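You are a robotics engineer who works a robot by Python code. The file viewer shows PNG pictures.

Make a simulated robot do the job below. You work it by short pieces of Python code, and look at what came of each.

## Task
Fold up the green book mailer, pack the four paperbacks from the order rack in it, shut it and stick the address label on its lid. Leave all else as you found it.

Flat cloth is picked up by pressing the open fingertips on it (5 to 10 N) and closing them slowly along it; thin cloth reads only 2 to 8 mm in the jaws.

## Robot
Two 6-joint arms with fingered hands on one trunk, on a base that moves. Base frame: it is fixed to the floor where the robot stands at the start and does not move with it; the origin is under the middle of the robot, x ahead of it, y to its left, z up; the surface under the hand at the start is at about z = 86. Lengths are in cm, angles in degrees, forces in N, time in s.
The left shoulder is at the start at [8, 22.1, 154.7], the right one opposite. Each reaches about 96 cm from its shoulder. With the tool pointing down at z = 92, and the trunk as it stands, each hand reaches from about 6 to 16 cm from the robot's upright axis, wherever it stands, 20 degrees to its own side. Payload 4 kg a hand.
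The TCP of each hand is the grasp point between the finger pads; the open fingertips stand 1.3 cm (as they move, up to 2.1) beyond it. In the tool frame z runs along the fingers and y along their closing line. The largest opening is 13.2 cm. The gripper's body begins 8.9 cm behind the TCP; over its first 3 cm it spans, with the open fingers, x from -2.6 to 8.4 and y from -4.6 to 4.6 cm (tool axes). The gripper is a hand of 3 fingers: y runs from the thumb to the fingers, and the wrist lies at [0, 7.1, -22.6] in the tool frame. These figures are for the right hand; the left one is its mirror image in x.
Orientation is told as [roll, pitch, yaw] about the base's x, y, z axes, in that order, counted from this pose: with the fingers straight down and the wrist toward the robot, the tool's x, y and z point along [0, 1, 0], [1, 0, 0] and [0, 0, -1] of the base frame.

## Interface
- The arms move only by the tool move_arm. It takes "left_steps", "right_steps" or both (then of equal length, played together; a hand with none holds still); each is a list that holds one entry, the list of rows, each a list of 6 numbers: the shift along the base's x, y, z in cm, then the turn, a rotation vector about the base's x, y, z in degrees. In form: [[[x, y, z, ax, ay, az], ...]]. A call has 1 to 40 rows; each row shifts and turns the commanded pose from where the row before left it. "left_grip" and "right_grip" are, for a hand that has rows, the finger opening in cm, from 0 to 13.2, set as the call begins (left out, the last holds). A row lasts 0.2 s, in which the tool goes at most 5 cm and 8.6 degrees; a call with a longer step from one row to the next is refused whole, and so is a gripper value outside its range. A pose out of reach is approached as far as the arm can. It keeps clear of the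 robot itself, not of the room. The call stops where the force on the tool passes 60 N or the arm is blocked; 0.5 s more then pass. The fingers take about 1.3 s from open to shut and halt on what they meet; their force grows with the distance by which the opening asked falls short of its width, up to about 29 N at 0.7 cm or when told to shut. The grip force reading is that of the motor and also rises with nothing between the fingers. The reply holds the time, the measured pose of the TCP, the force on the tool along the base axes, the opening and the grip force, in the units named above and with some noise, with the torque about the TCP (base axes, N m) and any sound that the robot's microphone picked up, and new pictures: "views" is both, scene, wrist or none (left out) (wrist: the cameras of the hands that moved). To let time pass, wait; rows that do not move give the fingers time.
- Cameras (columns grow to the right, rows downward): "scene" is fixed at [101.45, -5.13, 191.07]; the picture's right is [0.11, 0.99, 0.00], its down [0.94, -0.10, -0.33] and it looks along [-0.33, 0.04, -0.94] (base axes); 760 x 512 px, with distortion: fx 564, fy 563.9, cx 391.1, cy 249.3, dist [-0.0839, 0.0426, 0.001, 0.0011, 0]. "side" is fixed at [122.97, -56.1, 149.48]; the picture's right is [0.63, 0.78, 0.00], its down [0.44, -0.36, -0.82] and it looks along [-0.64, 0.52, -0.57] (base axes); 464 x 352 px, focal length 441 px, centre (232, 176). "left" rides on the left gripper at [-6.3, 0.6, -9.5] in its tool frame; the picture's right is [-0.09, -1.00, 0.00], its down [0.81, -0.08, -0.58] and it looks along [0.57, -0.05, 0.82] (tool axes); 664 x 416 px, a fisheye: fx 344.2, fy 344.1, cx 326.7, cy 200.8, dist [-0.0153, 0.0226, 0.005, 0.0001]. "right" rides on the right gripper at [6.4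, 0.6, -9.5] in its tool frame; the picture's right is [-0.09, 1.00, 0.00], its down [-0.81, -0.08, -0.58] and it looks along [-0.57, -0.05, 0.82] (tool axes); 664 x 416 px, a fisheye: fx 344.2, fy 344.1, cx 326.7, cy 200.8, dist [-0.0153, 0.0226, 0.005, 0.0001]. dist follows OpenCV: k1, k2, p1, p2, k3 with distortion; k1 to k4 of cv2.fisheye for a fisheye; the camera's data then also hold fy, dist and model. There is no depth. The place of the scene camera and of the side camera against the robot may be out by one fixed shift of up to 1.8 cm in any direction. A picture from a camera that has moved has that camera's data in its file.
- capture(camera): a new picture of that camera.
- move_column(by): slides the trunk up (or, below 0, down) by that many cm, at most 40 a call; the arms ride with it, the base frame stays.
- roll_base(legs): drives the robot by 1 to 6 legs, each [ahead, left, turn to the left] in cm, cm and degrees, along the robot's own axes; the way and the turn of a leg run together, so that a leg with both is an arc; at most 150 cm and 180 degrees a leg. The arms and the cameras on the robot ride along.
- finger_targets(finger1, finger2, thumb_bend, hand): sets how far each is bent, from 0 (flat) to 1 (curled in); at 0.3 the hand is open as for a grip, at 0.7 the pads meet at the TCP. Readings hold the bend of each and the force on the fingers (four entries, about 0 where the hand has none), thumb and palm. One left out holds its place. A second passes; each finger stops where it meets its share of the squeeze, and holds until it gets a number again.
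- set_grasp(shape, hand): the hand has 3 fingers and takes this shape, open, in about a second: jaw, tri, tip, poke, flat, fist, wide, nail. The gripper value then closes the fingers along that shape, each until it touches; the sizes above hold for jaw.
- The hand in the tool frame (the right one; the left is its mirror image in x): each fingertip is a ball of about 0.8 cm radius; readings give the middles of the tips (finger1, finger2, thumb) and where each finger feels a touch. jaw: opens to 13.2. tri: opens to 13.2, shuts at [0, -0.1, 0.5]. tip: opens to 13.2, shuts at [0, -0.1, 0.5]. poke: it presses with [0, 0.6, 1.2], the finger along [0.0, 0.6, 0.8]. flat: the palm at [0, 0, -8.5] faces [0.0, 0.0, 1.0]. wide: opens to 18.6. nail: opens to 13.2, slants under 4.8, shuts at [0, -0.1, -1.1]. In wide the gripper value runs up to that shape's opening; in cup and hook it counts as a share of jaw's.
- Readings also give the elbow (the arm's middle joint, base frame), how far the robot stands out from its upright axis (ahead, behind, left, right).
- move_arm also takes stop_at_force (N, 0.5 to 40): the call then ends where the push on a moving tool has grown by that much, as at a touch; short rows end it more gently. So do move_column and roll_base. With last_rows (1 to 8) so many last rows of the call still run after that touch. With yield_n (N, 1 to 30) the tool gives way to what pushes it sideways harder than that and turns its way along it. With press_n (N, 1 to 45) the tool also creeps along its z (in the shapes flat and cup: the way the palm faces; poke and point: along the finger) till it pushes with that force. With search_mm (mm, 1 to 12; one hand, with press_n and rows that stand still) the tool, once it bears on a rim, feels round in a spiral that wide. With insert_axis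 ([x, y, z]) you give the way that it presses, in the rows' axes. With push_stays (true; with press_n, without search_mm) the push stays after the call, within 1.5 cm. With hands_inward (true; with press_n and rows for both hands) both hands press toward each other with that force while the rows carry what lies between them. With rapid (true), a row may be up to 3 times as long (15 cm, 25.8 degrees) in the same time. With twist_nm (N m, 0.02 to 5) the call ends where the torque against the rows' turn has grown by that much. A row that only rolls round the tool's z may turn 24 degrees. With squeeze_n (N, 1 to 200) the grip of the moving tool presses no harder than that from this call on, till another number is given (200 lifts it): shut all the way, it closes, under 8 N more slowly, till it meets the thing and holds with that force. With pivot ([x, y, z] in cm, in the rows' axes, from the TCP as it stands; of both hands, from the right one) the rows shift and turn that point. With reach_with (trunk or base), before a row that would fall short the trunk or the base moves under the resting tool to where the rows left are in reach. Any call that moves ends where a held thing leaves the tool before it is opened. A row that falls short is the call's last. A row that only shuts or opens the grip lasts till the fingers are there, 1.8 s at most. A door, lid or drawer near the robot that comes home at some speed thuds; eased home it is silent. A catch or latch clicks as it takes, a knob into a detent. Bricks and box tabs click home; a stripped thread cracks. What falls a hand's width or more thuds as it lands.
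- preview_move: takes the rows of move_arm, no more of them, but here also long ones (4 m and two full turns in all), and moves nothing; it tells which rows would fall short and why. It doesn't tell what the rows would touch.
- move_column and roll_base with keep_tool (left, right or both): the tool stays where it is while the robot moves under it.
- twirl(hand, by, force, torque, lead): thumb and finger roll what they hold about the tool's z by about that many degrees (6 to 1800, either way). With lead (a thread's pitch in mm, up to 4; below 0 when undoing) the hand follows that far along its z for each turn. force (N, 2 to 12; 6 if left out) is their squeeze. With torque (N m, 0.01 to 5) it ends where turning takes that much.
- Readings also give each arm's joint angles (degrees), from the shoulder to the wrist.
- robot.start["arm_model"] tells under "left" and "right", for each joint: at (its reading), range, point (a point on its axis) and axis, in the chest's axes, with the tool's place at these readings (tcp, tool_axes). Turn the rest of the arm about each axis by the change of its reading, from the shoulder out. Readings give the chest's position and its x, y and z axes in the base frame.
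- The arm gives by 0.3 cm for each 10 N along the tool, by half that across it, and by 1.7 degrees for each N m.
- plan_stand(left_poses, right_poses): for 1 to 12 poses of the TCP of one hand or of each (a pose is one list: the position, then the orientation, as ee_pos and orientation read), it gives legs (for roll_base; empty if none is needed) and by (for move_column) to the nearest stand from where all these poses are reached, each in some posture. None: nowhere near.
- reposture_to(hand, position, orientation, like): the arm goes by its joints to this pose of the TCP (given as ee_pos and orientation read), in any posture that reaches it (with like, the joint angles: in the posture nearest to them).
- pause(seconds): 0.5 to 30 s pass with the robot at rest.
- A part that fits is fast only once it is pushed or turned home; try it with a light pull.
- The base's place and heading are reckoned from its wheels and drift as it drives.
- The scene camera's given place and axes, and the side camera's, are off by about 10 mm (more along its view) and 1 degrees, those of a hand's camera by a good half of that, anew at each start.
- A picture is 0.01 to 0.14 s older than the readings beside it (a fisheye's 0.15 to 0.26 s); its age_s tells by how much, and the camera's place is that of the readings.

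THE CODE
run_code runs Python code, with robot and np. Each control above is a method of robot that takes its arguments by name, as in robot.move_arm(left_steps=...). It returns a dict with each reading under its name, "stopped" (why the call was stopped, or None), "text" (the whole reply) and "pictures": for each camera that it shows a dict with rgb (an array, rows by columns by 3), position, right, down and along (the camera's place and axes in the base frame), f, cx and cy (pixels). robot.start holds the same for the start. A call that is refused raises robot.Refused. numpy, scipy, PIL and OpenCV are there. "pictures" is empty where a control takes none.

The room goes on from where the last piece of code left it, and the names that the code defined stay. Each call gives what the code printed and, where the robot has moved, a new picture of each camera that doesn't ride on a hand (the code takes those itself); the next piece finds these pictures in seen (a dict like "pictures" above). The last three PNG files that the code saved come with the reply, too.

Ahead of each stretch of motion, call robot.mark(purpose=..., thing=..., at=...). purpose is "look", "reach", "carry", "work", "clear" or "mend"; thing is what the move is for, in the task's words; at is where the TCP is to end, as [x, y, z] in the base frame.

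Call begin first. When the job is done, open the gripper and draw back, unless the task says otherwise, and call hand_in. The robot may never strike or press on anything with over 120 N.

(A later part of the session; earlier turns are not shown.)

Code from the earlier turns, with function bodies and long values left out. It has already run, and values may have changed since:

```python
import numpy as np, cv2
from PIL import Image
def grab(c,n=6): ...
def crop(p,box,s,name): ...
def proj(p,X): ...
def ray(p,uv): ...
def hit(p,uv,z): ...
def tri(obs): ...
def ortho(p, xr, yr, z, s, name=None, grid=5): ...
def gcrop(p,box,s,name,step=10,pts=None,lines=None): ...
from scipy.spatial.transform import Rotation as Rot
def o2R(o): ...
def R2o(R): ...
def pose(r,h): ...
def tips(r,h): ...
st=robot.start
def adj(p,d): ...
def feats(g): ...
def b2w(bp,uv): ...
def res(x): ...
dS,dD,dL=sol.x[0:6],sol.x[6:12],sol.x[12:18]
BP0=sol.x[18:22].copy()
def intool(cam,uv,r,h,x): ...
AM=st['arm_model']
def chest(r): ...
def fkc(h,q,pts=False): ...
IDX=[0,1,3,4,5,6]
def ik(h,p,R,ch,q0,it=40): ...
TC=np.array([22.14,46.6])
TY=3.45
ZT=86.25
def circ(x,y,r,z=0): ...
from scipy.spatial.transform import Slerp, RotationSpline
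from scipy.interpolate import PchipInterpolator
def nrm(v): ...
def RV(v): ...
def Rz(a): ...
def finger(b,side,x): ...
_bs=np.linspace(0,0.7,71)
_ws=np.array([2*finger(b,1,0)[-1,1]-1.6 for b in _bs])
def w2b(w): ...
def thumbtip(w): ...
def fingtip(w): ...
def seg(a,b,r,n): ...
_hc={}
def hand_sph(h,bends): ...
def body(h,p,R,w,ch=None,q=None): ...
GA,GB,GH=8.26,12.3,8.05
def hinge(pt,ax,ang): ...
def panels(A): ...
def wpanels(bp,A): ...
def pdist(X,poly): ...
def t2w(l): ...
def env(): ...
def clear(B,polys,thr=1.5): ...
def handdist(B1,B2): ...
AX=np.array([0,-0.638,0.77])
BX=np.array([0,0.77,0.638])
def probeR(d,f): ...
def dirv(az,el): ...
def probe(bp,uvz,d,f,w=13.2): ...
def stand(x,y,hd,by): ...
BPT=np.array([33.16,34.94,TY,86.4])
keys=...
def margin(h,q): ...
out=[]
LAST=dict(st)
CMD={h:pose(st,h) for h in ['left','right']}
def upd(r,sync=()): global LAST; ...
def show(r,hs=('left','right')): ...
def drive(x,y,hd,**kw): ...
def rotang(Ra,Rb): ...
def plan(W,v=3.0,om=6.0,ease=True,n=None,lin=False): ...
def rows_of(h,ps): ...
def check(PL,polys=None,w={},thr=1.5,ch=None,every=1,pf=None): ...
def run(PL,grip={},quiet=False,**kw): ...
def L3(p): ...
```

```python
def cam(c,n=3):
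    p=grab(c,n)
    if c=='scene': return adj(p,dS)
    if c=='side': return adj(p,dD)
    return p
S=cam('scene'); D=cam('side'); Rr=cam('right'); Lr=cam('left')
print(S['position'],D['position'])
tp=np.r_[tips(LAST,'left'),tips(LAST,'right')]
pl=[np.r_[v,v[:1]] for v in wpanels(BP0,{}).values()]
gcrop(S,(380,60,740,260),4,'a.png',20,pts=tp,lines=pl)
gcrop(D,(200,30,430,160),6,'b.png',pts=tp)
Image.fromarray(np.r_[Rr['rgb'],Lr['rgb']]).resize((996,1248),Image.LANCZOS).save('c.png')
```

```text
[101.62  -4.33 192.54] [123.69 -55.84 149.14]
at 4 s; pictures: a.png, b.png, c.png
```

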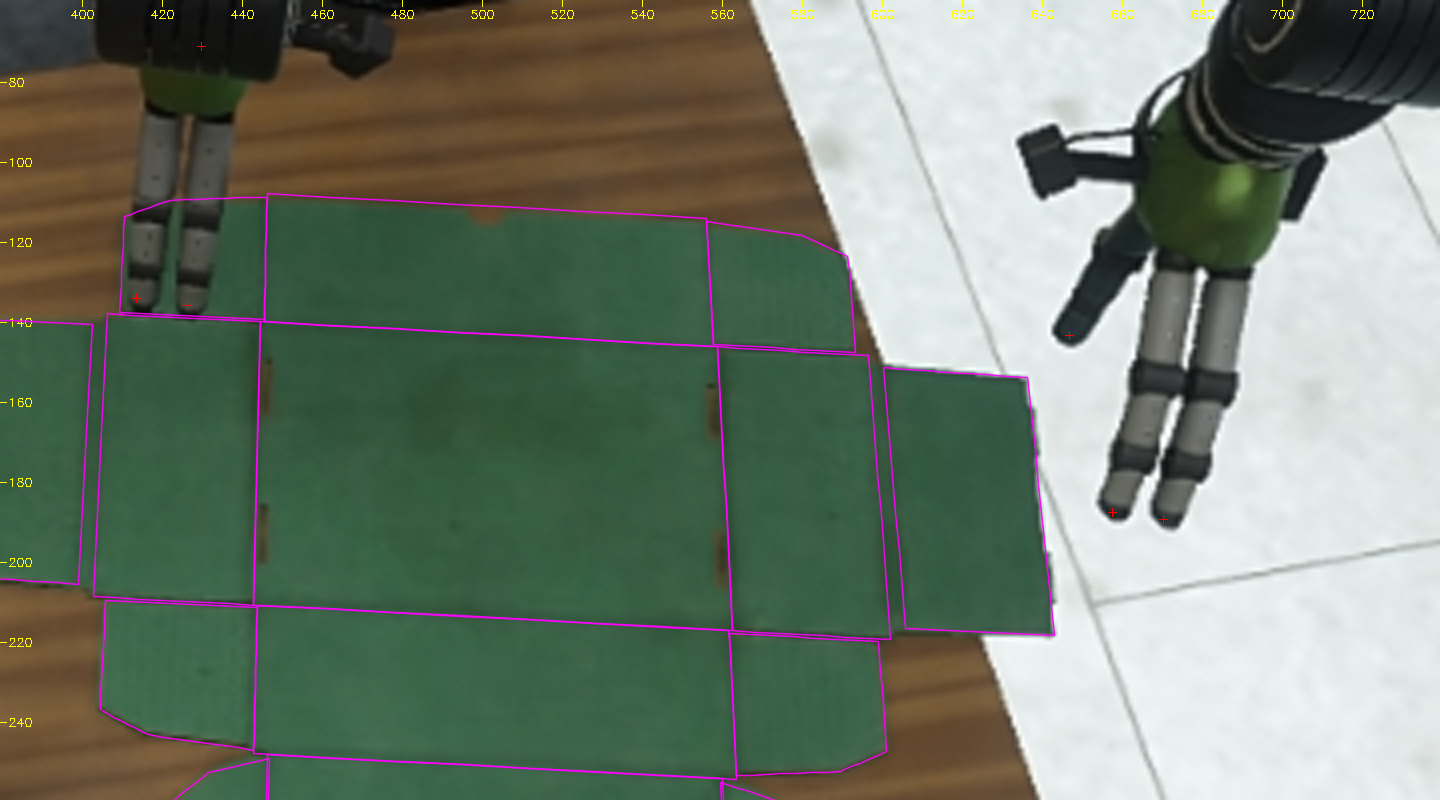

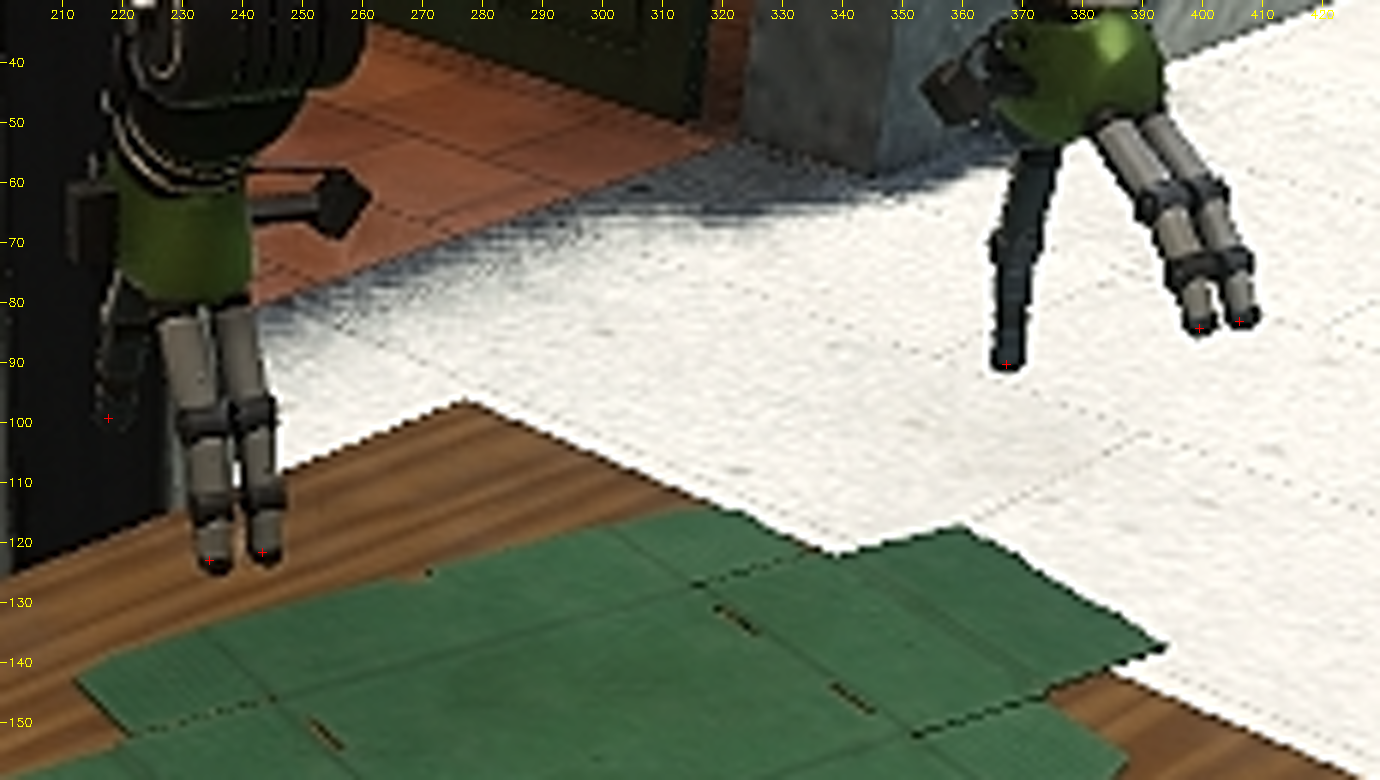

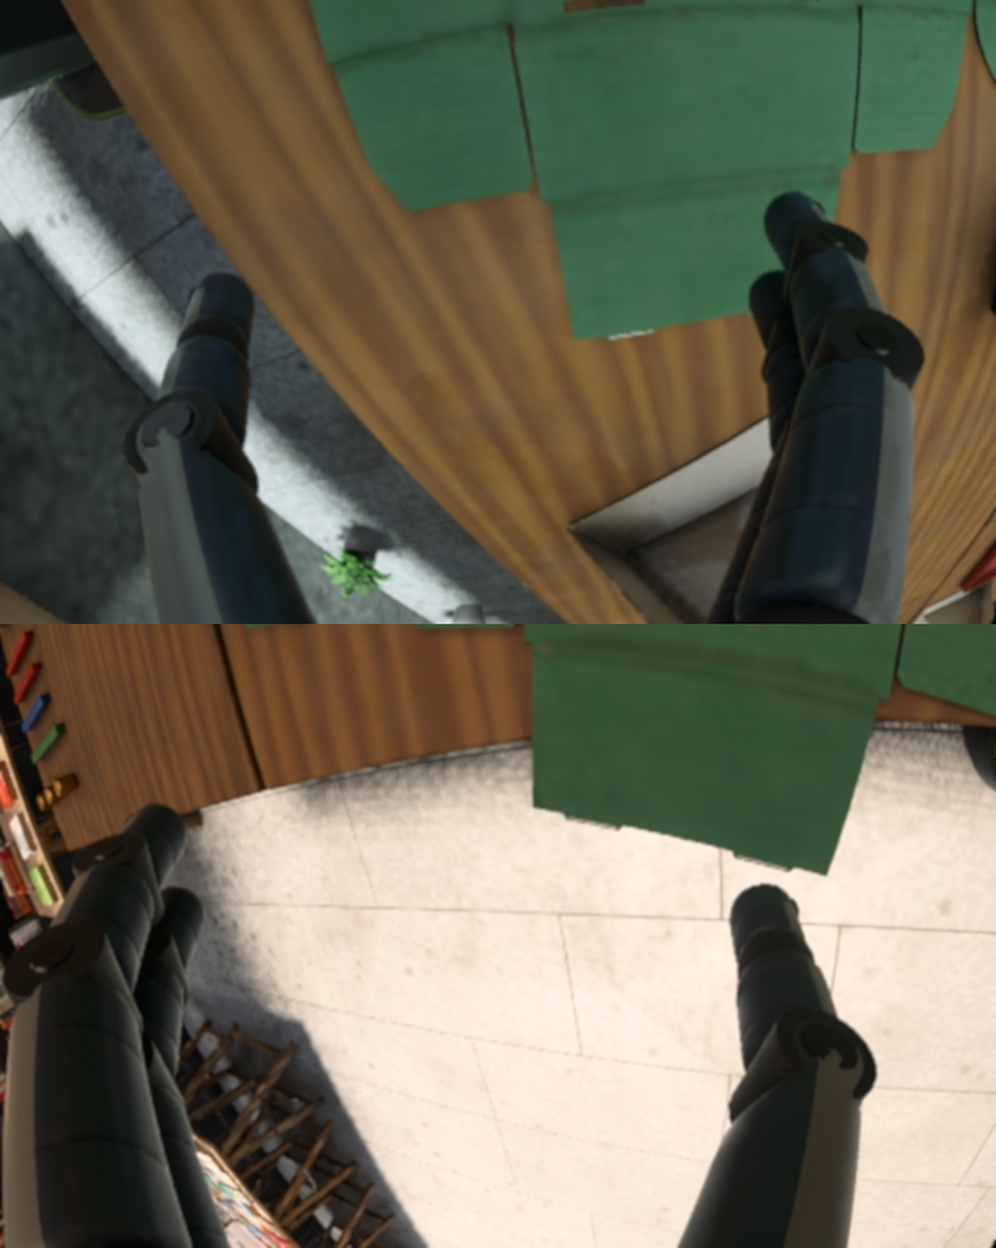

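```python
ch12=(chest(LAST)[0]-[0,0,12],chest(LAST)[1])
for u,az,el,f in [(-2,15,45,(0,-1,0)),(-2,25,40,(0,-1,0)),(-3,20,40,(0,-1,0)),(-2,20,40,(0.3,-1,0.3)),(-2,20,45,(0,1,0))]:
    p,R=probe(BPT,(u,-3,0.8),dirv(az,el),f); q,e=ik('right',p,R,ch12,[0,10,0,80,0,-60,0]); B=body('right',p,R,13.2,ch12,q)
    print(u,az,el,f,np.round(q),round(e,1),R2o(R),[clear(B,wpanels(BPT,{'B':b}),1.0) for b in (110,120,130)])
```

```text
-2 15 45 (0, -1, 0) [-22. -16.   0. 114.  11. -54.  86.] 0.0 [  47.87  -20.47 -107.69] [['base:thd:-0.0'], ['base:thd:-0.0'], ['base:thd:-0.0', 'lid:cam:-0.5']]
-2 25 40 (0, -1, 0) [-14. -17.   0. 113.  29. -54.  68.] 0.0 [  49.12  -13.93 -102.09] [['base:thd:-0.0'], ['base:thd:-0.0'], ['base:thd:-0.0', 'lid:cam:0.2']]
-3 20 40 (0, -1, 0) [-18. -20.   0. 114.  23. -49.  74.] 0.0 [  50.89  -16.01 -105.29] [['base:thd:-0.0'], ['base:thd:-0.0'], ['base:thd:-0.0']]
-2 20 40 (0.3, -1, 0.3) [-17. -19.   0. 112.  24. -48.  48.] 0.0 [ 61.64 -31.1  -94.36] [['base:thd:-0.0'], ['base:thd:-0.0'], ['base:thd:-0.0']]
-2 20 45 (0, 1, 0) [  -6.  -13.    0.  110.   26.  -60. -115.] 0.0 [-57.75 -35.93 136.38] [['base:thd:-0.0'], ['base:thd:-0.0'], ['base:thd:-0.0']]
at 4 s; pictures: none, as the robot has not moved
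```

```python
HR=dict(d=dirv(20,45),f=(0.15,-1,0.15)); HL=dict(d=dirv(-50,55),f=(1,0.5,0))
BP=BP0.copy()
PL=plan({'left':[probe(BP,(-1,7,14.6),**HL)],'right':[probe(BP,(-2,-3,14.6),**HR)]},v=3.5,om=7.5)
check(PL,wpanels(BP,{}))
robot.mark(purpose='reach',thing='green book mailer',at=L3(probe(BP,(-2,-3,0.8),**HR)[0]))
r=run(PL)
r=upd(robot.move_column(by=-12),('left','right')); show(r)
print(tips(r,'left'),tips(r,'right'))
```

```text
0  right IK e=0.0 q=[  -0.   50.    0.   25.    2. -114.    2.]
1  right IK e=1.0 q=[   0.   45.    0.   37.    5. -115.    6.]
2  right IK e=1.2 q=[   1.   40.    0.   48.   10. -115.   12.]
3  right IK e=0.3 q=[   1.   35.    0.   56.   14. -115.   18.]
4  right IK e=0.0 q=[   1.   32.    0.   63.   18. -113.   24.]
rows 15 min joint margin 0 end q {'left': array([-12.,  19.,   0.,  81.,  19., -71.,  45.]), 'right': array([-13.,  11.,   0.,  87.,  12., -55.,  76.])}
  off left [ 3.25 12.15 -3.7 ] 49.4
  off right [-7.05 -6.66 -5.96] 95.3
t 5.3 stopped: None base [-16.68, 49.26, -16.0] chestz 154.71
  left [59.51, 49.47, 102.16] [-2.6, -30.6, -11.9] F [1.2, 0.4, 0.2] w 13.19 gf 0.1 [0.0, 0.0, 0.0, 0.0, 0.1, 0.0] q [-0.5, 34.6, 0.0, 60.7, 2.8, -104.3, 3.7]
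  right [40.0, 10.53, 98.58] [0.3, -1.0, -17.9] F [0.2, 0.1, -0.5] w 13.21 gf 0.1 [0.0, 0.1, 0.0, 0.0, 0.1, 0.0] q [-0.2, 48.3, 0.0, 29.2, 1.7, -116.2, 2.2]
  > right hand out of reach, approached as far as the arm can: row 2 (row 2: joint 5 at its end (1 is at the shoulder); short by 0.5 cm and 5.0 degrees)
  > left joints allow a turn about the tool's z of: [170.0, -160.0]
  > right joints allow a turn about the tool's z of: [170.0, -170.0]
t 7.4 stopped: None base [-16.69, 49.26, -16.0] chestz 142.68
  left [59.44, 49.45, 91.07] [-2.6, -29.5, -11.9] F [0.1, 0.2, 15.4] w 13.18 gf 0.0 [0.0, 0.1, 0.0, 0.0, 15.9, 0.0] q [-0.4, 36.3, 0.0, 58.9, 2.9, -105.6, 3.6]
  right [40.09, 10.69, 87.33] [0.2, -1.8, -18.1] F [-3.1, 0.8, 16.6] w 13.17 gf 0.1 [5.5, 5.3, 0.0, 0.1, 5.7, 0.1] q [-0.2, 48.1, 0.0, 30.7, 1.7, -116.8, 2.3]
[[65.74 46.91 94.38]
 [66.19 49.16 94.22]
 [53.39 50.72 87.05]] [[47.52  9.53 87.03]
 [46.76  7.18 87.1 ]
 [33.   12.99 86.65]]
at 7 s; pictures: scene, side
```

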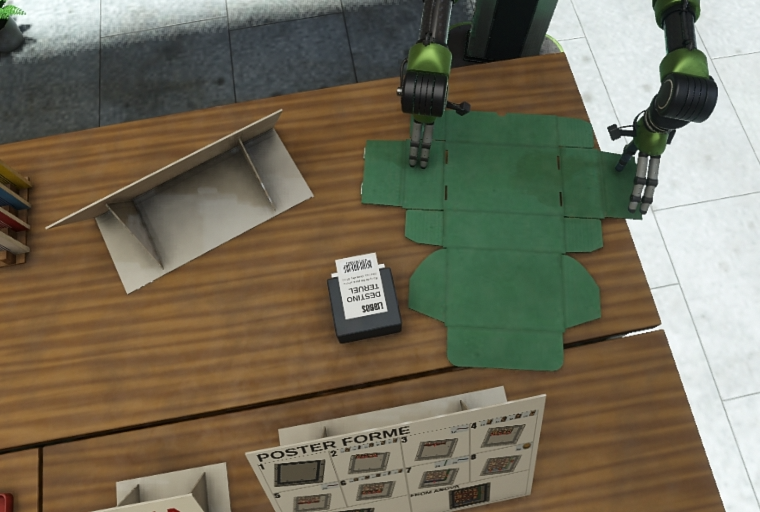

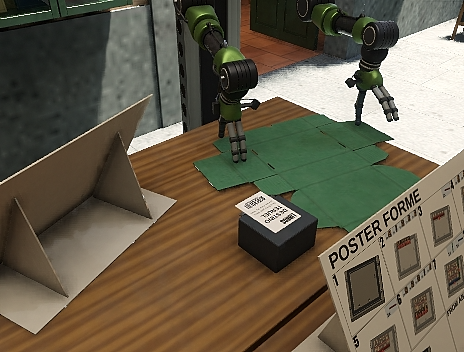

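```python
class Halt(Exception): pass
def preview(PL):
    t=robot.preview_move(**{h+'_steps':[rows_of(h,PL[h][:40])] for h in PL})['text']
    return t
def run(PL,grip={},quiet=False,may_stop=False,**kw):
    N=len(next(iter(PL.values())))
    t=preview(PL)
    if 'every row is in reach' not in t: print(t); raise Halt('preview')
    for a in range(0,N,40):
        k=dict(kw)
        for h in PL:
            k[h+'_steps']=[rows_of(h,PL[h][a:a+40])]
            if h in grip and a==0: k[h+'_grip']=grip[h]
        r=upd(robot.move_arm(**k)); bad=False
        for h in PL:
            tg=PL[h][min(a+39,N-1)]; CMD[h]=tg; p,R=pose(r,h); e=np.linalg.norm(p-tg[0]); ea=rotang(R,tg[1])
            if r['stopped'] or 'press_n' in kw or 'yield_n' in kw or e>1.0 or ea>3: CMD[h]=(p,R)
            if e>0.25 or ea>0.7: print('  off',h,np.round(p-tg[0],2),round(ea,1))
            if (e>1.5 or ea>4) and not ('press_n' in kw or 'yield_n' in kw or may_stop): bad=True
        if 'out of reach' in r['text'] or (r['stopped'] and not may_stop): bad=True
        if bad: show(r,list(PL)); raise Halt('move fell short')
        if r['stopped']: break
    if not quiet: show(r,list(PL))
    return r
BP[3]=86.27; BPT[3]=86.27; ZT=86.05
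pl_,Rl_=CMD['left']; pr_,Rr_=CMD['right']
PL=plan({'left':[(pl_+[-0.5,-0.5,3],Rl_),probe(BP,(-1,13,5),dirv(-35,62),(1,0.3,0)),probe(BP,(-1,7,2.2),**HL)],
         'right':[(pr_+[1,0.5,3.5],RV([0,-8,0])@Rr_),(pr_+[5,4,5.5],o2R([15,-25,-40])),probe(BP,(-2,-3,2.2),**HR)]},v=3,om=7.5)
check(PL,wpanels(BP,{}),thr=1.0); print(preview(PL))
```

```text
0  left ['IL:thd:0.9'] right IK e=2.2 q=[  -0.   46.    0.   37.    2. -115.    2.] right ['table:thd:0.7', 'eFR:thd:0.6']
1  right IK e=4.5 q=[  -0.   41.    0.   50.    4. -115.    2.]
2  right IK e=4.2 q=[  -0.   39.    0.   56.    6. -115.    5.]
3  right IK e=3.4 q=[  -0.   37.    0.   60.    9. -115.    9.]
4  right IK e=2.3 q=[  -1.   35.    0.   63.   12. -115.   13.]
5  right IK e=1.0 q=[  -1.   34.    0.   66.   15. -115.   16.]
6  right IK e=0.0 q=[  -1.   32.    0.   69.   17. -114.   20.]
rows 18 min joint margin 0 end q {'left': array([-12.,  19.,   0.,  80.,  20., -70.,  44.]), 'right': array([-13.,  12.,   0.,  86.,  12., -54.,  76.])}
right hand would fall short: row 1, 2, 3, 4, 5 (row 1: joint 5 at its end (1 is at the shoulder); short by 1.1 cm and 2.0 degrees; another posture of the arm reaches the last pose; with reach_with the robot looks for a place from which the rows are in reach)
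left fingertips at the last pose, as now bent (base frame): [[60.7, 40.6, 97.3], [60.1, 42.5, 96.0], [52.8, 32.8, 87.5]]
right fingertips at the last pose, as now bent (base frame): [[45.5, 10.8, 95.1], [43.8, 10.6, 93.4], [49.4, 23.3, 87.9]]
at 7 s; pictures: scene, side
```

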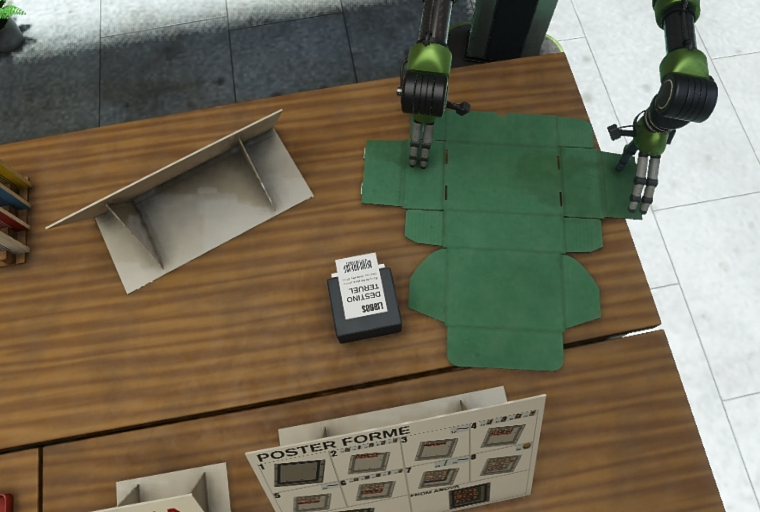

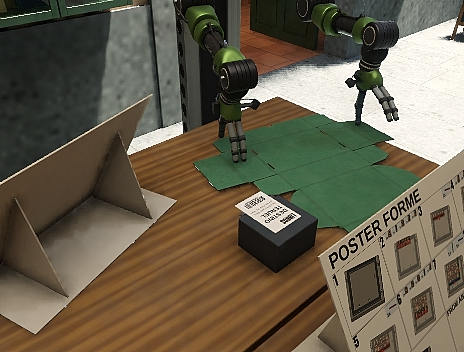

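```python
def fkw(h,q,ch=None):
    c,C=ch or chest(LAST); P,RR=fkc(h,q); U,_,Vt=np.linalg.svd(C@RR); return c+C@P,U@Vt
def jway(h,qs,n=4,ch=None):
    """dense cartesian waypoints along a smooth joint path through qs (first = start)"""
    qs=np.array(qs,float); d=np.r_[0,np.cumsum(np.abs(np.diff(qs,axis=0)).max(1)+1e-3)]
    return [fkw(h,q,ch) for q in PchipInterpolator(d,qs)(np.linspace(0,d[-1],n+1)[1:])]
def qof(h,pR,q0=None):
    q,e=ik(h,pR[0],pR[1],chest(LAST),LAST[h+'_joint angles'] if q0 is None else q0,100)
    if e>0.1: print('IK poor',h,np.round(q),round(e,2))
    return q
def qnow(h): return ik(h,*CMD[h],chest(LAST),LAST[h+'_joint angles'],100)[0]
qr=np.array(LAST['right_joint angles']); qe=qof('right',probe(BP,(-2,-3,2.2),**HR))
qm=0.5*(qr+qe)+np.array([0,4,0,2,0,0,0])
Wr=jway('right',[qr,qr+[0,2.5,0,2,0,5,0],qm,qe],12)
ql=qnow('left'); qle=qof('left',probe(BP,(-1,7,2.2),**HL))
Wl=jway('left',[ql,ql+[0,2,0,2,0,2,0],0.5*(ql+qle)+[0,3,0,2,0,0,0],qle],12)
PL=plan({'left':Wl,'right':Wr},v=3,om=7)
check(PL,wpanels(BP,{}),thr=1.0); print(preview(PL))
for h in PL: print([round((p+R@thumbtip(13.2))[2],1) for p,R in PL[h]])
```

```text
0  left ['IL:thd:0.7'] right IK e=0.0 q=[  -0.   50.    0.   28.    2. -115.    2.] right ['table:thd:0.3', 'eFR:thd:0.0', 'SR:f2d:0.9']
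1  right IK e=0.0 q=[  -0.   50.    0.   32.    2. -114.    2.] right ['eFR:thd:0.9']
2  right IK e=0.0 q=[  -0.   50.    0.   34.    2. -112.    2.]
6  right ['table:thd:0.8', 'SR:thd:0.5']
7  right ['table:thd:0.2', 'base:thd:0.1', 'SR:thd:-0.1']
8  right ['table:thd:-0.3', 'base:thd:-0.5', 'SR:thd:-0.0']
9  right ['table:thd:-0.6', 'base:thd:-0.8']
10  right ['table:thd:-0.5', 'base:thd:-0.7']
11  right ['table:thd:-0.3', 'base:thd:-0.5']
12  right ['table:thd:-0.1', 'base:thd:-0.3']
13  right ['table:thd:0.2', 'base:thd:-0.0']
14  right ['table:thd:0.6', 'base:thd:0.3']
15  right ['base:thd:0.8']
rows 18 min joint margin 0 end q {'left': array([-12.,  19.,   0.,  80.,  20., -70.,  44.]), 'right': array([-13.,  12.,   0.,  86.,  12., -54.,  76.])}
every row is in reach
left fingertips at the last pose, as now bent (base frame): [[60.7, 40.6, 97.3], [60.2, 42.5, 95.9], [52.8, 32.7, 87.5]]
right fingertips at the last pose, as now bent (base frame): [[45.5, 10.8, 95.1], [43.8, 10.6, 93.4], [49.4, 23.3, 87.9]]
[np.float64(87.7), np.float64(89.1), np.float64(90.6), np.float64(91.6), np.float64(92.1), np.float64(92.1), np.float64(91.9), np.float64(91.5), np.float64(91.1), np.float64(90.9), np.float64(90.8), np.float64(90.6), np.float64(90.3), np.float64(90.0), np.float64(89.5), np.float64(89.1), np.float64(88.7), np.float64(88.5)]
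[np.float64(87.1), np.float64(88.0), np.float64(88.7), np.float64(89.0), np.float64(88.7), np.float64(88.2), np.float64(87.6), np.float64(87.0), np.float64(86.5), np.float64(86.3), np.float64(86.4), np.float64(86.5), np.float64(86.8), np.float64(87.0), np.float64(87.4), np.float64(87.9), np.float64(88.3), np.float64(88.5)]
at 7 s; pictures: scene, side
```

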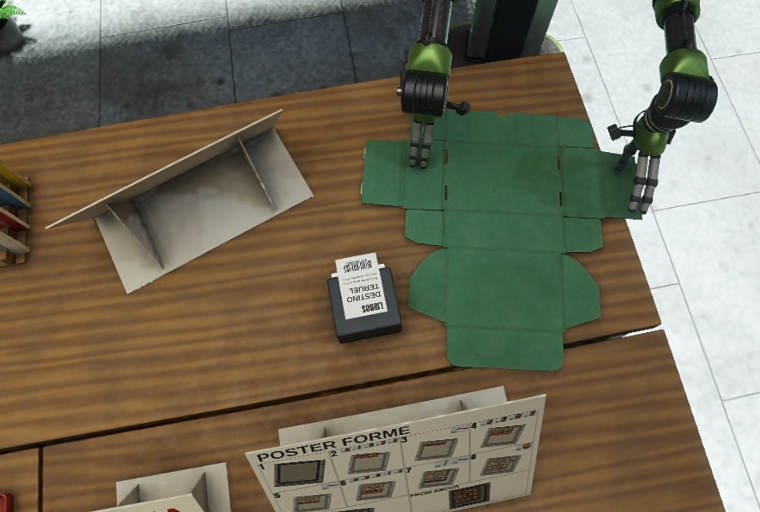

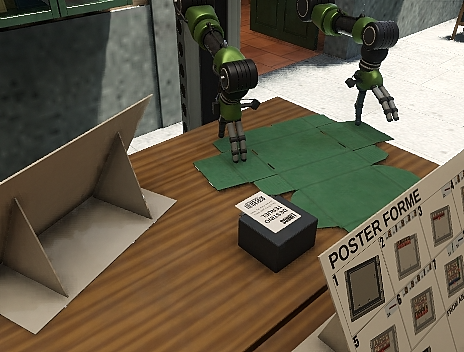

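```python
qe=qof('right',probe(BP,(-2,-3,2.6),**HR)); qle=qof('left',probe(BP,(-1,7,2.6),**HL))
Wr=jway('right',[qr,qr+[0,3,0,2.5,0,5,0],0.5*(qr+qe)+np.array([0,8.5,0,2,0,0,0]),qe],12)
Wl=jway('left',[ql,ql+[0,2,0,2,0,2,0],0.5*(ql+qle)+[0,3,0,2,0,0,0],qle],12)
PL=plan({'left':Wl,'right':Wr},v=3,om=7)
check(PL,wpanels(BP,{}),thr=1.0)
zs=[round(float((p+R@thumbtip(13.2))[2]),1) for p,R in PL['right']]; print(zs)
assert min(zs[2:])>88.4
robot.mark(purpose='mend',thing='green book mailer',at=L3(PL['right'][-1][0]))
r=run(PL)
print(tips(r,'left'),tips(r,'right'))
```

```text
0  left ['IL:thd:0.5'] right IK e=0.0 q=[  -0.   50.    0.   28.    2. -115.    2.] right ['table:thd:0.2', 'eFR:thd:0.0', 'SR:f2d:0.8']
1  right IK e=0.0 q=[  -0.   49.    0.   32.    2. -115.    2.] right ['eFR:thd:0.9']
2  right IK e=0.0 q=[  -0.   50.    0.   34.    2. -113.    2.]
rows 19 min joint margin 0 end q {'left': array([-12.,  19.,   0.,  80.,  20., -70.,  44.]), 'right': array([-13.,  12.,   0.,  87.,  12., -55.,  76.])}
[87.1, 87.9, 89.0, 89.8, 90.2, 90.6, 90.9, 91.1, 91.2, 91.4, 91.7, 92.1, 92.0, 91.8, 91.3, 90.5, 89.7, 89.1, 88.9]
  off left [-0.18 -0.09 -0.86] 1.3
  off right [-0.24  0.07 -0.87] 0.8
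t 12.7 stopped: None base [-16.68, 49.26, -16.0] chestz 142.65
  left [56.09, 37.23, 92.81] [-45.7, -38.0, 49.0] F [0.6, -0.1, -0.2] w 13.19 gf 0.1 [0.0, 0.1, 0.0, 0.0, 0.1, 0.0] q [-12.2, 17.8, 0.0, 81.1, 18.5, -68.5, 45.2]
  right [46.81, 17.26, 91.49] [51.2, -25.3, -111.0] F [-1.4, -0.9, -0.6] w 13.2 gf 0.1 [0.1, 0.0, 0.1, 0.0, 0.0, 0.1] q [-12.8, 10.3, 0.0, 87.7, 12.4, -54.6, 75.2]
  > left joints allow a turn about the tool's z of: [250.0, -90.0]
  > right joints allow a turn about the tool's z of: [50.0, -280.0]
[[60.61 40.67 97.8 ]
 [60.02 42.42 96.43]
 [52.49 32.65 87.89]] [[45.6  10.82 95.2 ]
 [43.8  10.64 93.51]
 [49.5  23.33 88.03]]
at 13 s; pictures: scene, side
```

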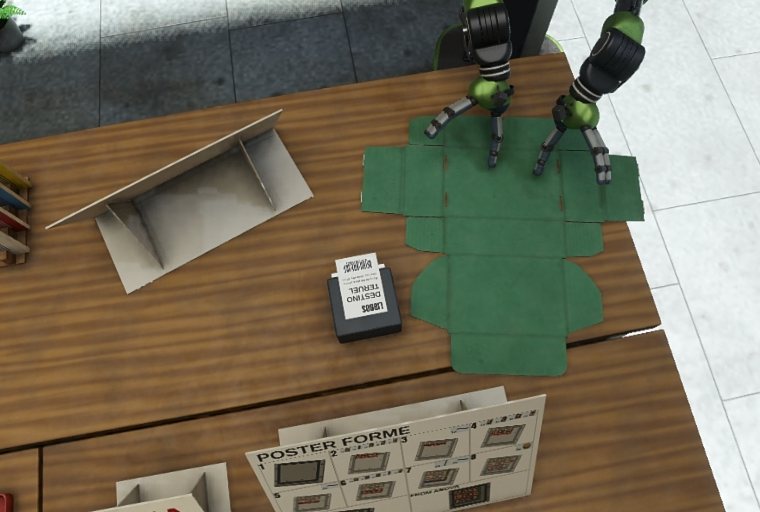

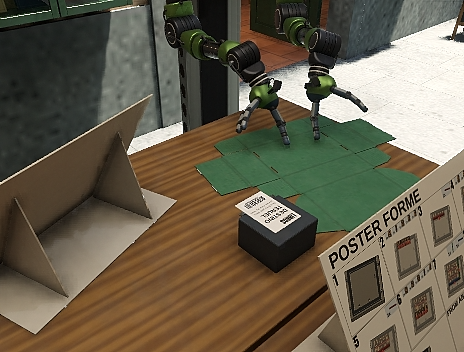

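```python
from scipy.optimize import minimize
for h in CMD: CMD[h]=pose(LAST,h)
def label(p,s=3):
    a=cv2.resize(p['rgb'],None,fx=s,fy=s,interpolation=cv2.INTER_CUBIC).astype(np.float32); R,G,B=a[...,0],a[...,1],a[...,2]
    green=(G>R*1.25+2)&(B>0.5*G)&(G>B*1.12)&(G>25); bg=((R>G*1.15)&(R>50)&(G>B*1.15))|((R>170)&(G>170)&(B>160))
    return green.astype(np.float32)-bg.astype(np.float32)
def render(p,polys,shape,s=3):
    m=np.zeros(shape,np.uint8)
    for v in polys:
        v=np.concatenate([np.linspace(v[i],v[(i+1)%len(v)],4,endpoint=False) for i in range(len(v))])
        q=((proj(p,v)+0.5)*s-0.5); cv2.fillPoly(m,[np.round(np.clip(q,-8000,8000)*16).astype(np.int32)],1,shift=4)
    return m
def fit(cams,bp,A,free=(),pose_free=True,step=None):
    labs=[label(c) for c in cams]; free=list(free)
    def un(x):
        b=np.array(bp,float); a=dict(A)
        if pose_free: b[:3]+=x[:3]*[1,1,2]
        for k,v in zip(free,x[3 if pose_free else 0:]): a[k]=A.get(k,0)+v*6
        return b,a
    def cost(x):
        b,a=un(x); pp=list(wpanels(b,a).values()); return -sum(float(l[render(c,pp,l.shape)>0].sum()) for c,l in zip(cams,labs))
    n=(3 if pose_free else 0)+len(free); x=np.zeros(n)
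    for sc in [1.0,0.3]:
        x=minimize(cost,x,method='Nelder-Mead',options=dict(initial_simplex=np.r_[[x],x+np.eye(n)*sc],xatol=0.02,fatol=3,maxfev=120*n)).x
    b,a=un(x); print('fit',b,{k:round(float(v)) for k,v in a.items()}); return b,a
def outl(bp,A): return [np.r_[v,v[:1]] for v in wpanels(bp,A).values()]
S=cam('scene'); D=cam('side')
BP,_=fit([S,D],BP,{})
gcrop(S,(350,60,680,390),3.5,'a.png',20,pts=np.r_[tips(LAST,'left'),tips(LAST,'right')],lines=outl(BP,{}))
def w2box(bp,X): return (np.atleast_2d(X)-[bp[0],bp[1],bp[3]])@Rz(bp[2])
print(w2box(BP,[tips(LAST,'left')[2],tips(LAST,'right')[2]]))
```

```text
fit [53.32 25.66 -9.16 86.27] {}
[[-1.93  6.77  1.62]
 [-3.4  -2.91  1.76]]
at 13 s; pictures: a.png
```

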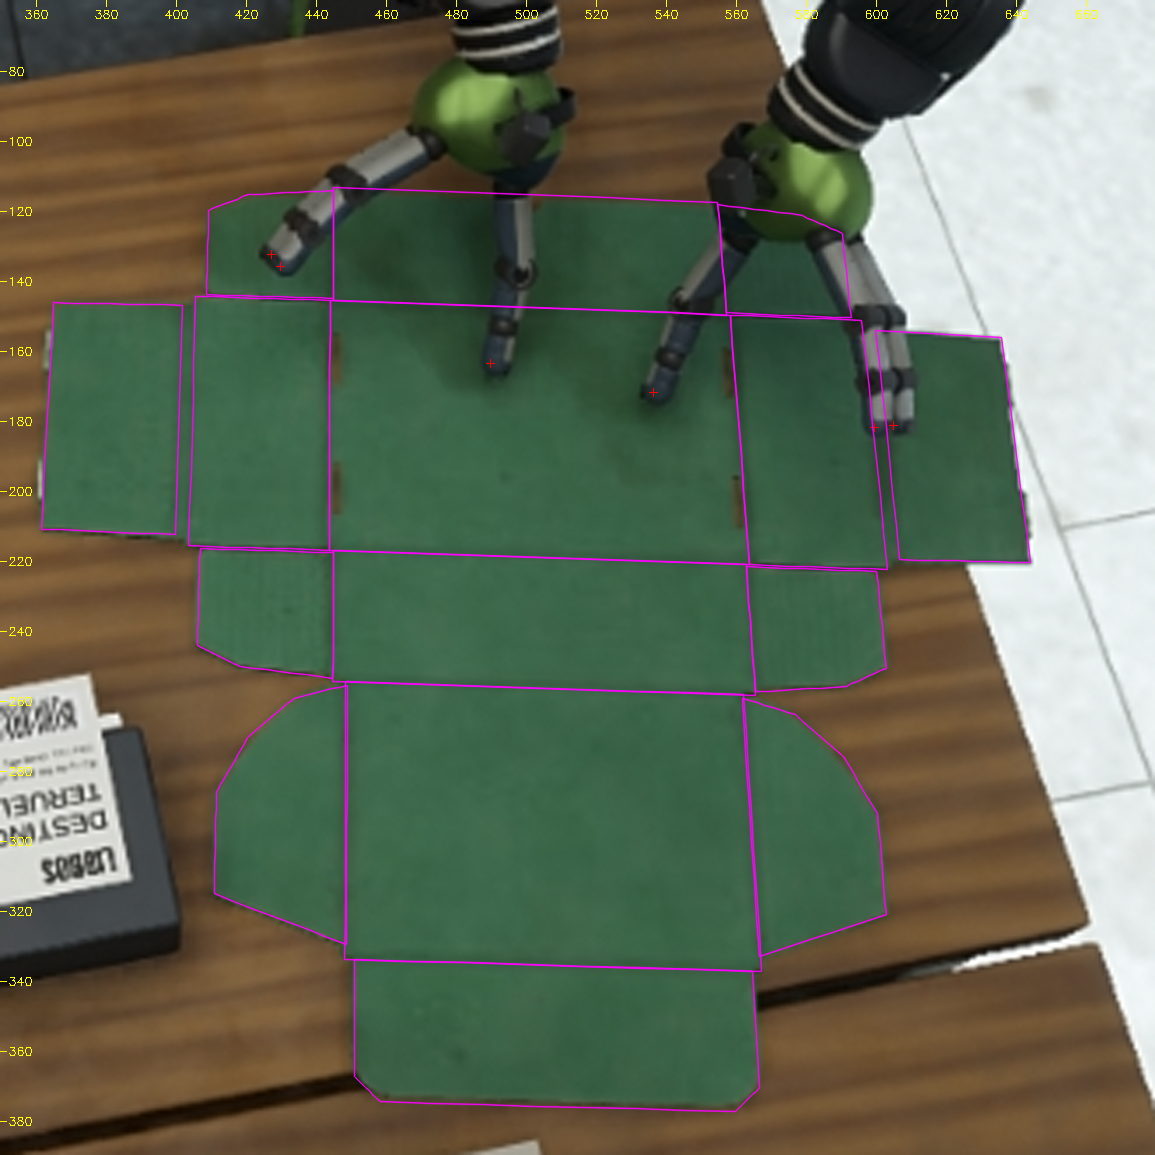

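```python
PL=plan({'left':[probe(BP,(-1.5,7,0.6),**HL)],'right':[probe(BP,(-2.3,-3,0.6),**HR)]},v=0.6,ease=False)
robot.mark(purpose='reach',thing='green book mailer',at=L3(PL['right'][-1][0]))
r=run(PL); print(tips(r,'left')[2],tips(r,'right')[2])
bs=[BP+(BPT-BP)*t for t in np.linspace(0,1,5)[1:]]
PL=plan({'left':[probe(b,(-1.5,7,0.6),**HL) for b in bs],'right':[probe(b,(-2.3,-3,0.6),**HR) for b in bs]},v=1.4)
check(PL,thr=-0.5); print(preview(PL))
```

```text
off left [-0.08 -0.05  0.5 ] 0.8
  off right [-0.06  0.08  0.41] 0.6
t 13.9 stopped: None base [-16.68, 49.26, -16.0] chestz 142.74
  left [56.41, 37.29, 92.17] [-45.7, -37.0, 48.6] F [-3.1, 0.5, 8.8] w 13.18 gf 0.0 [0.0, 0.0, 0.0, 0.0, 9.1, 0.1] q [-11.6, 18.6, 0.0, 78.8, 20.0, -67.8, 44.1]
  right [47.84, 17.07, 90.77] [51.8, -25.1, -110.5] F [-1.4, 0.8, 4.0] w 13.2 gf 0.1 [0.1, 0.0, 0.1, 0.0, 4.1, 0.0] q [-12.2, 11.7, 0.0, 84.0, 14.2, -52.1, 73.0]
  > left joints allow a turn about the tool's z of: [250.0, -90.0]
  > right joints allow a turn about the tool's z of: [50.0, -280.0]
[52.95 32.76 87.36] [50.48 23.17 87.33]
rows 20 min joint margin 29 end q {'left': array([-24., -17.,   0., 118.,   4., -66.,  72.]), 'right': array([-19., -16.,   0., 113.,  18., -55.,  66.])}
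every row is in reach
left fingertips at the last pose, as now bent (base frame): [[37.5, 51.3, 96.5], [36.5, 53.0, 95.2], [31.4, 41.9, 86.8]]
right fingertips at the last pose, as now bent (base frame): [[29.9, 18.8, 94.4], [28.3, 18.2, 92.7], [30.9, 31.8, 87.2]]
at 14 s; pictures: scene, side
```

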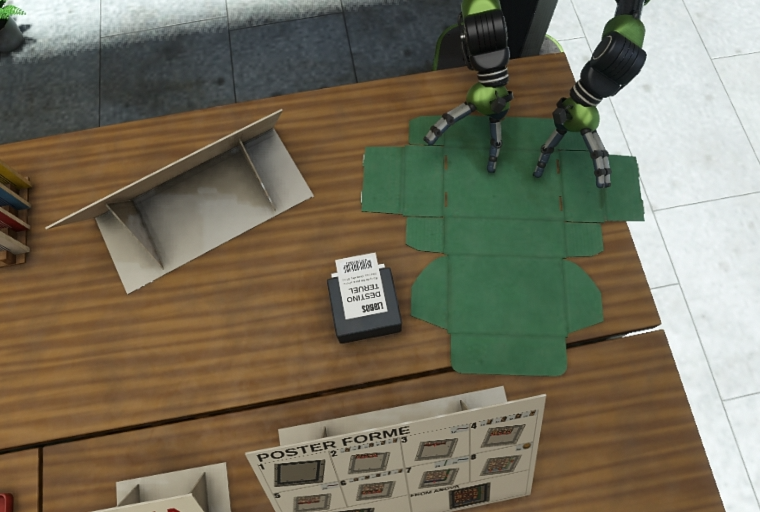

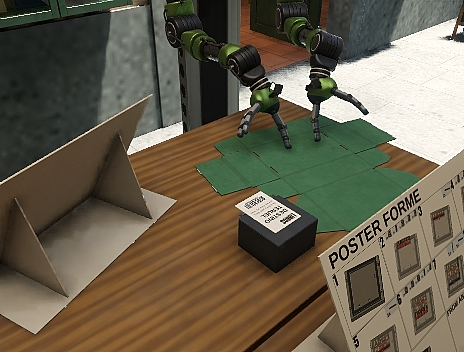

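```python
robot.mark(purpose='carry',thing='green book mailer',at=L3(PL['right'][-1][0]))
try:
    r=run(PL,press_n=5,insert_axis=[0,0,-1])
except robot.Refused as e:
    print('refused',e); r=run(PL)
print(tips(r,'left')[2],tips(r,'right')[2])
```

```text
off left [ 0.21 -0.1   0.34] 0.7
  off right [0.03 0.04 0.4 ] 1.1
t 18.5 stopped: None base [-16.67, 49.26, -16.0] chestz 142.72
  left [33.91, 46.94, 92.01] [-45.8, -37.0, 61.8] F [1.2, -0.7, 5.3] w 13.1 gf 0.0 [0.0, 0.0, 0.0, 0.1, 6.1, 0.1] q [-24.1, -17.7, 0.0, 119.1, 4.7, -66.1, 72.0]
  right [29.79, 25.34, 90.76] [52.3, -24.8, -98.7] F [3.4, -0.5, 4.1] w 13.2 gf 0.1 [0.1, 0.1, 0.0, 0.0, 6.1, 0.1] q [-19.2, -17.4, 0.0, 114.3, 18.3, -54.2, 67.1]
  > left joints allow a turn about the tool's z of: [270.0, -60.0]
  > right joints allow a turn about the tool's z of: [50.0, -280.0]
[31.48 41.67 87.34] [31.19 31.85 87.35]
at 19 s; pictures: scene, side
```

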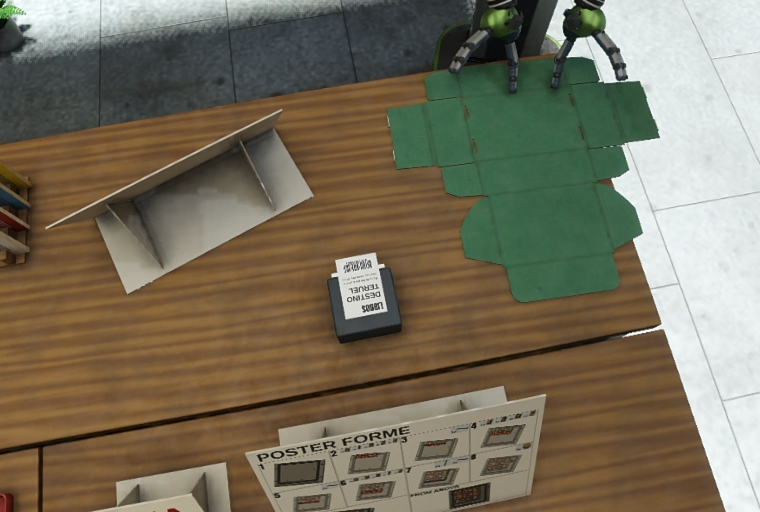

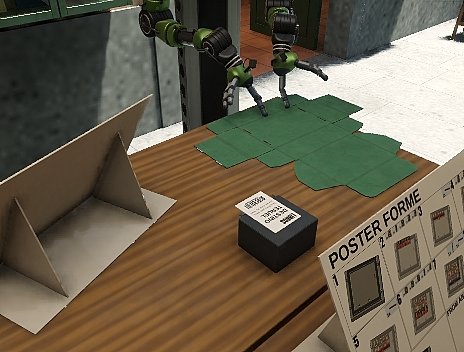

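```python
S=cam('scene'); D=cam('side')
BP,A=fit([S,D],BPT,{},free=['SL','F'])
tb=t2w([(60,0,0),(0,0,0),(0,-60,0)])
gcrop(S,(370,20,690,320),4,'a.png',20,pts=np.r_[tips(LAST,'left'),tips(LAST,'right')],lines=outl(BP,A)+[tb])
print(w2box(BP,[tips(LAST,'left')[2],tips(LAST,'right')[2]])); print(w2box(BP,t2w([(0,0,0),(30,0,0),(0,-24,0)])))
Rr=cam('right'); Lr=cam('left')
gcrop(Lr,(0,0,664,416),1.6,'b.png',50,lines=outl(BP,A)+[tb]); gcrop(Rr,(0,0,664,416),1.6,'c.png',50,lines=outl(BP,A)+[tb])
```

```text
fit [39.44 33.13  0.94 86.27] {'SL': -1, 'F': -1}
[[-7.82  8.67  1.07]
 [-8.27 -1.14  1.08]]
[[-17.08  13.75  -0.22]
 [ 12.9   15.07  -0.22]
 [-16.02 -10.22  -0.22]]
at 19 s; pictures: a.png, b.png, c.png
```

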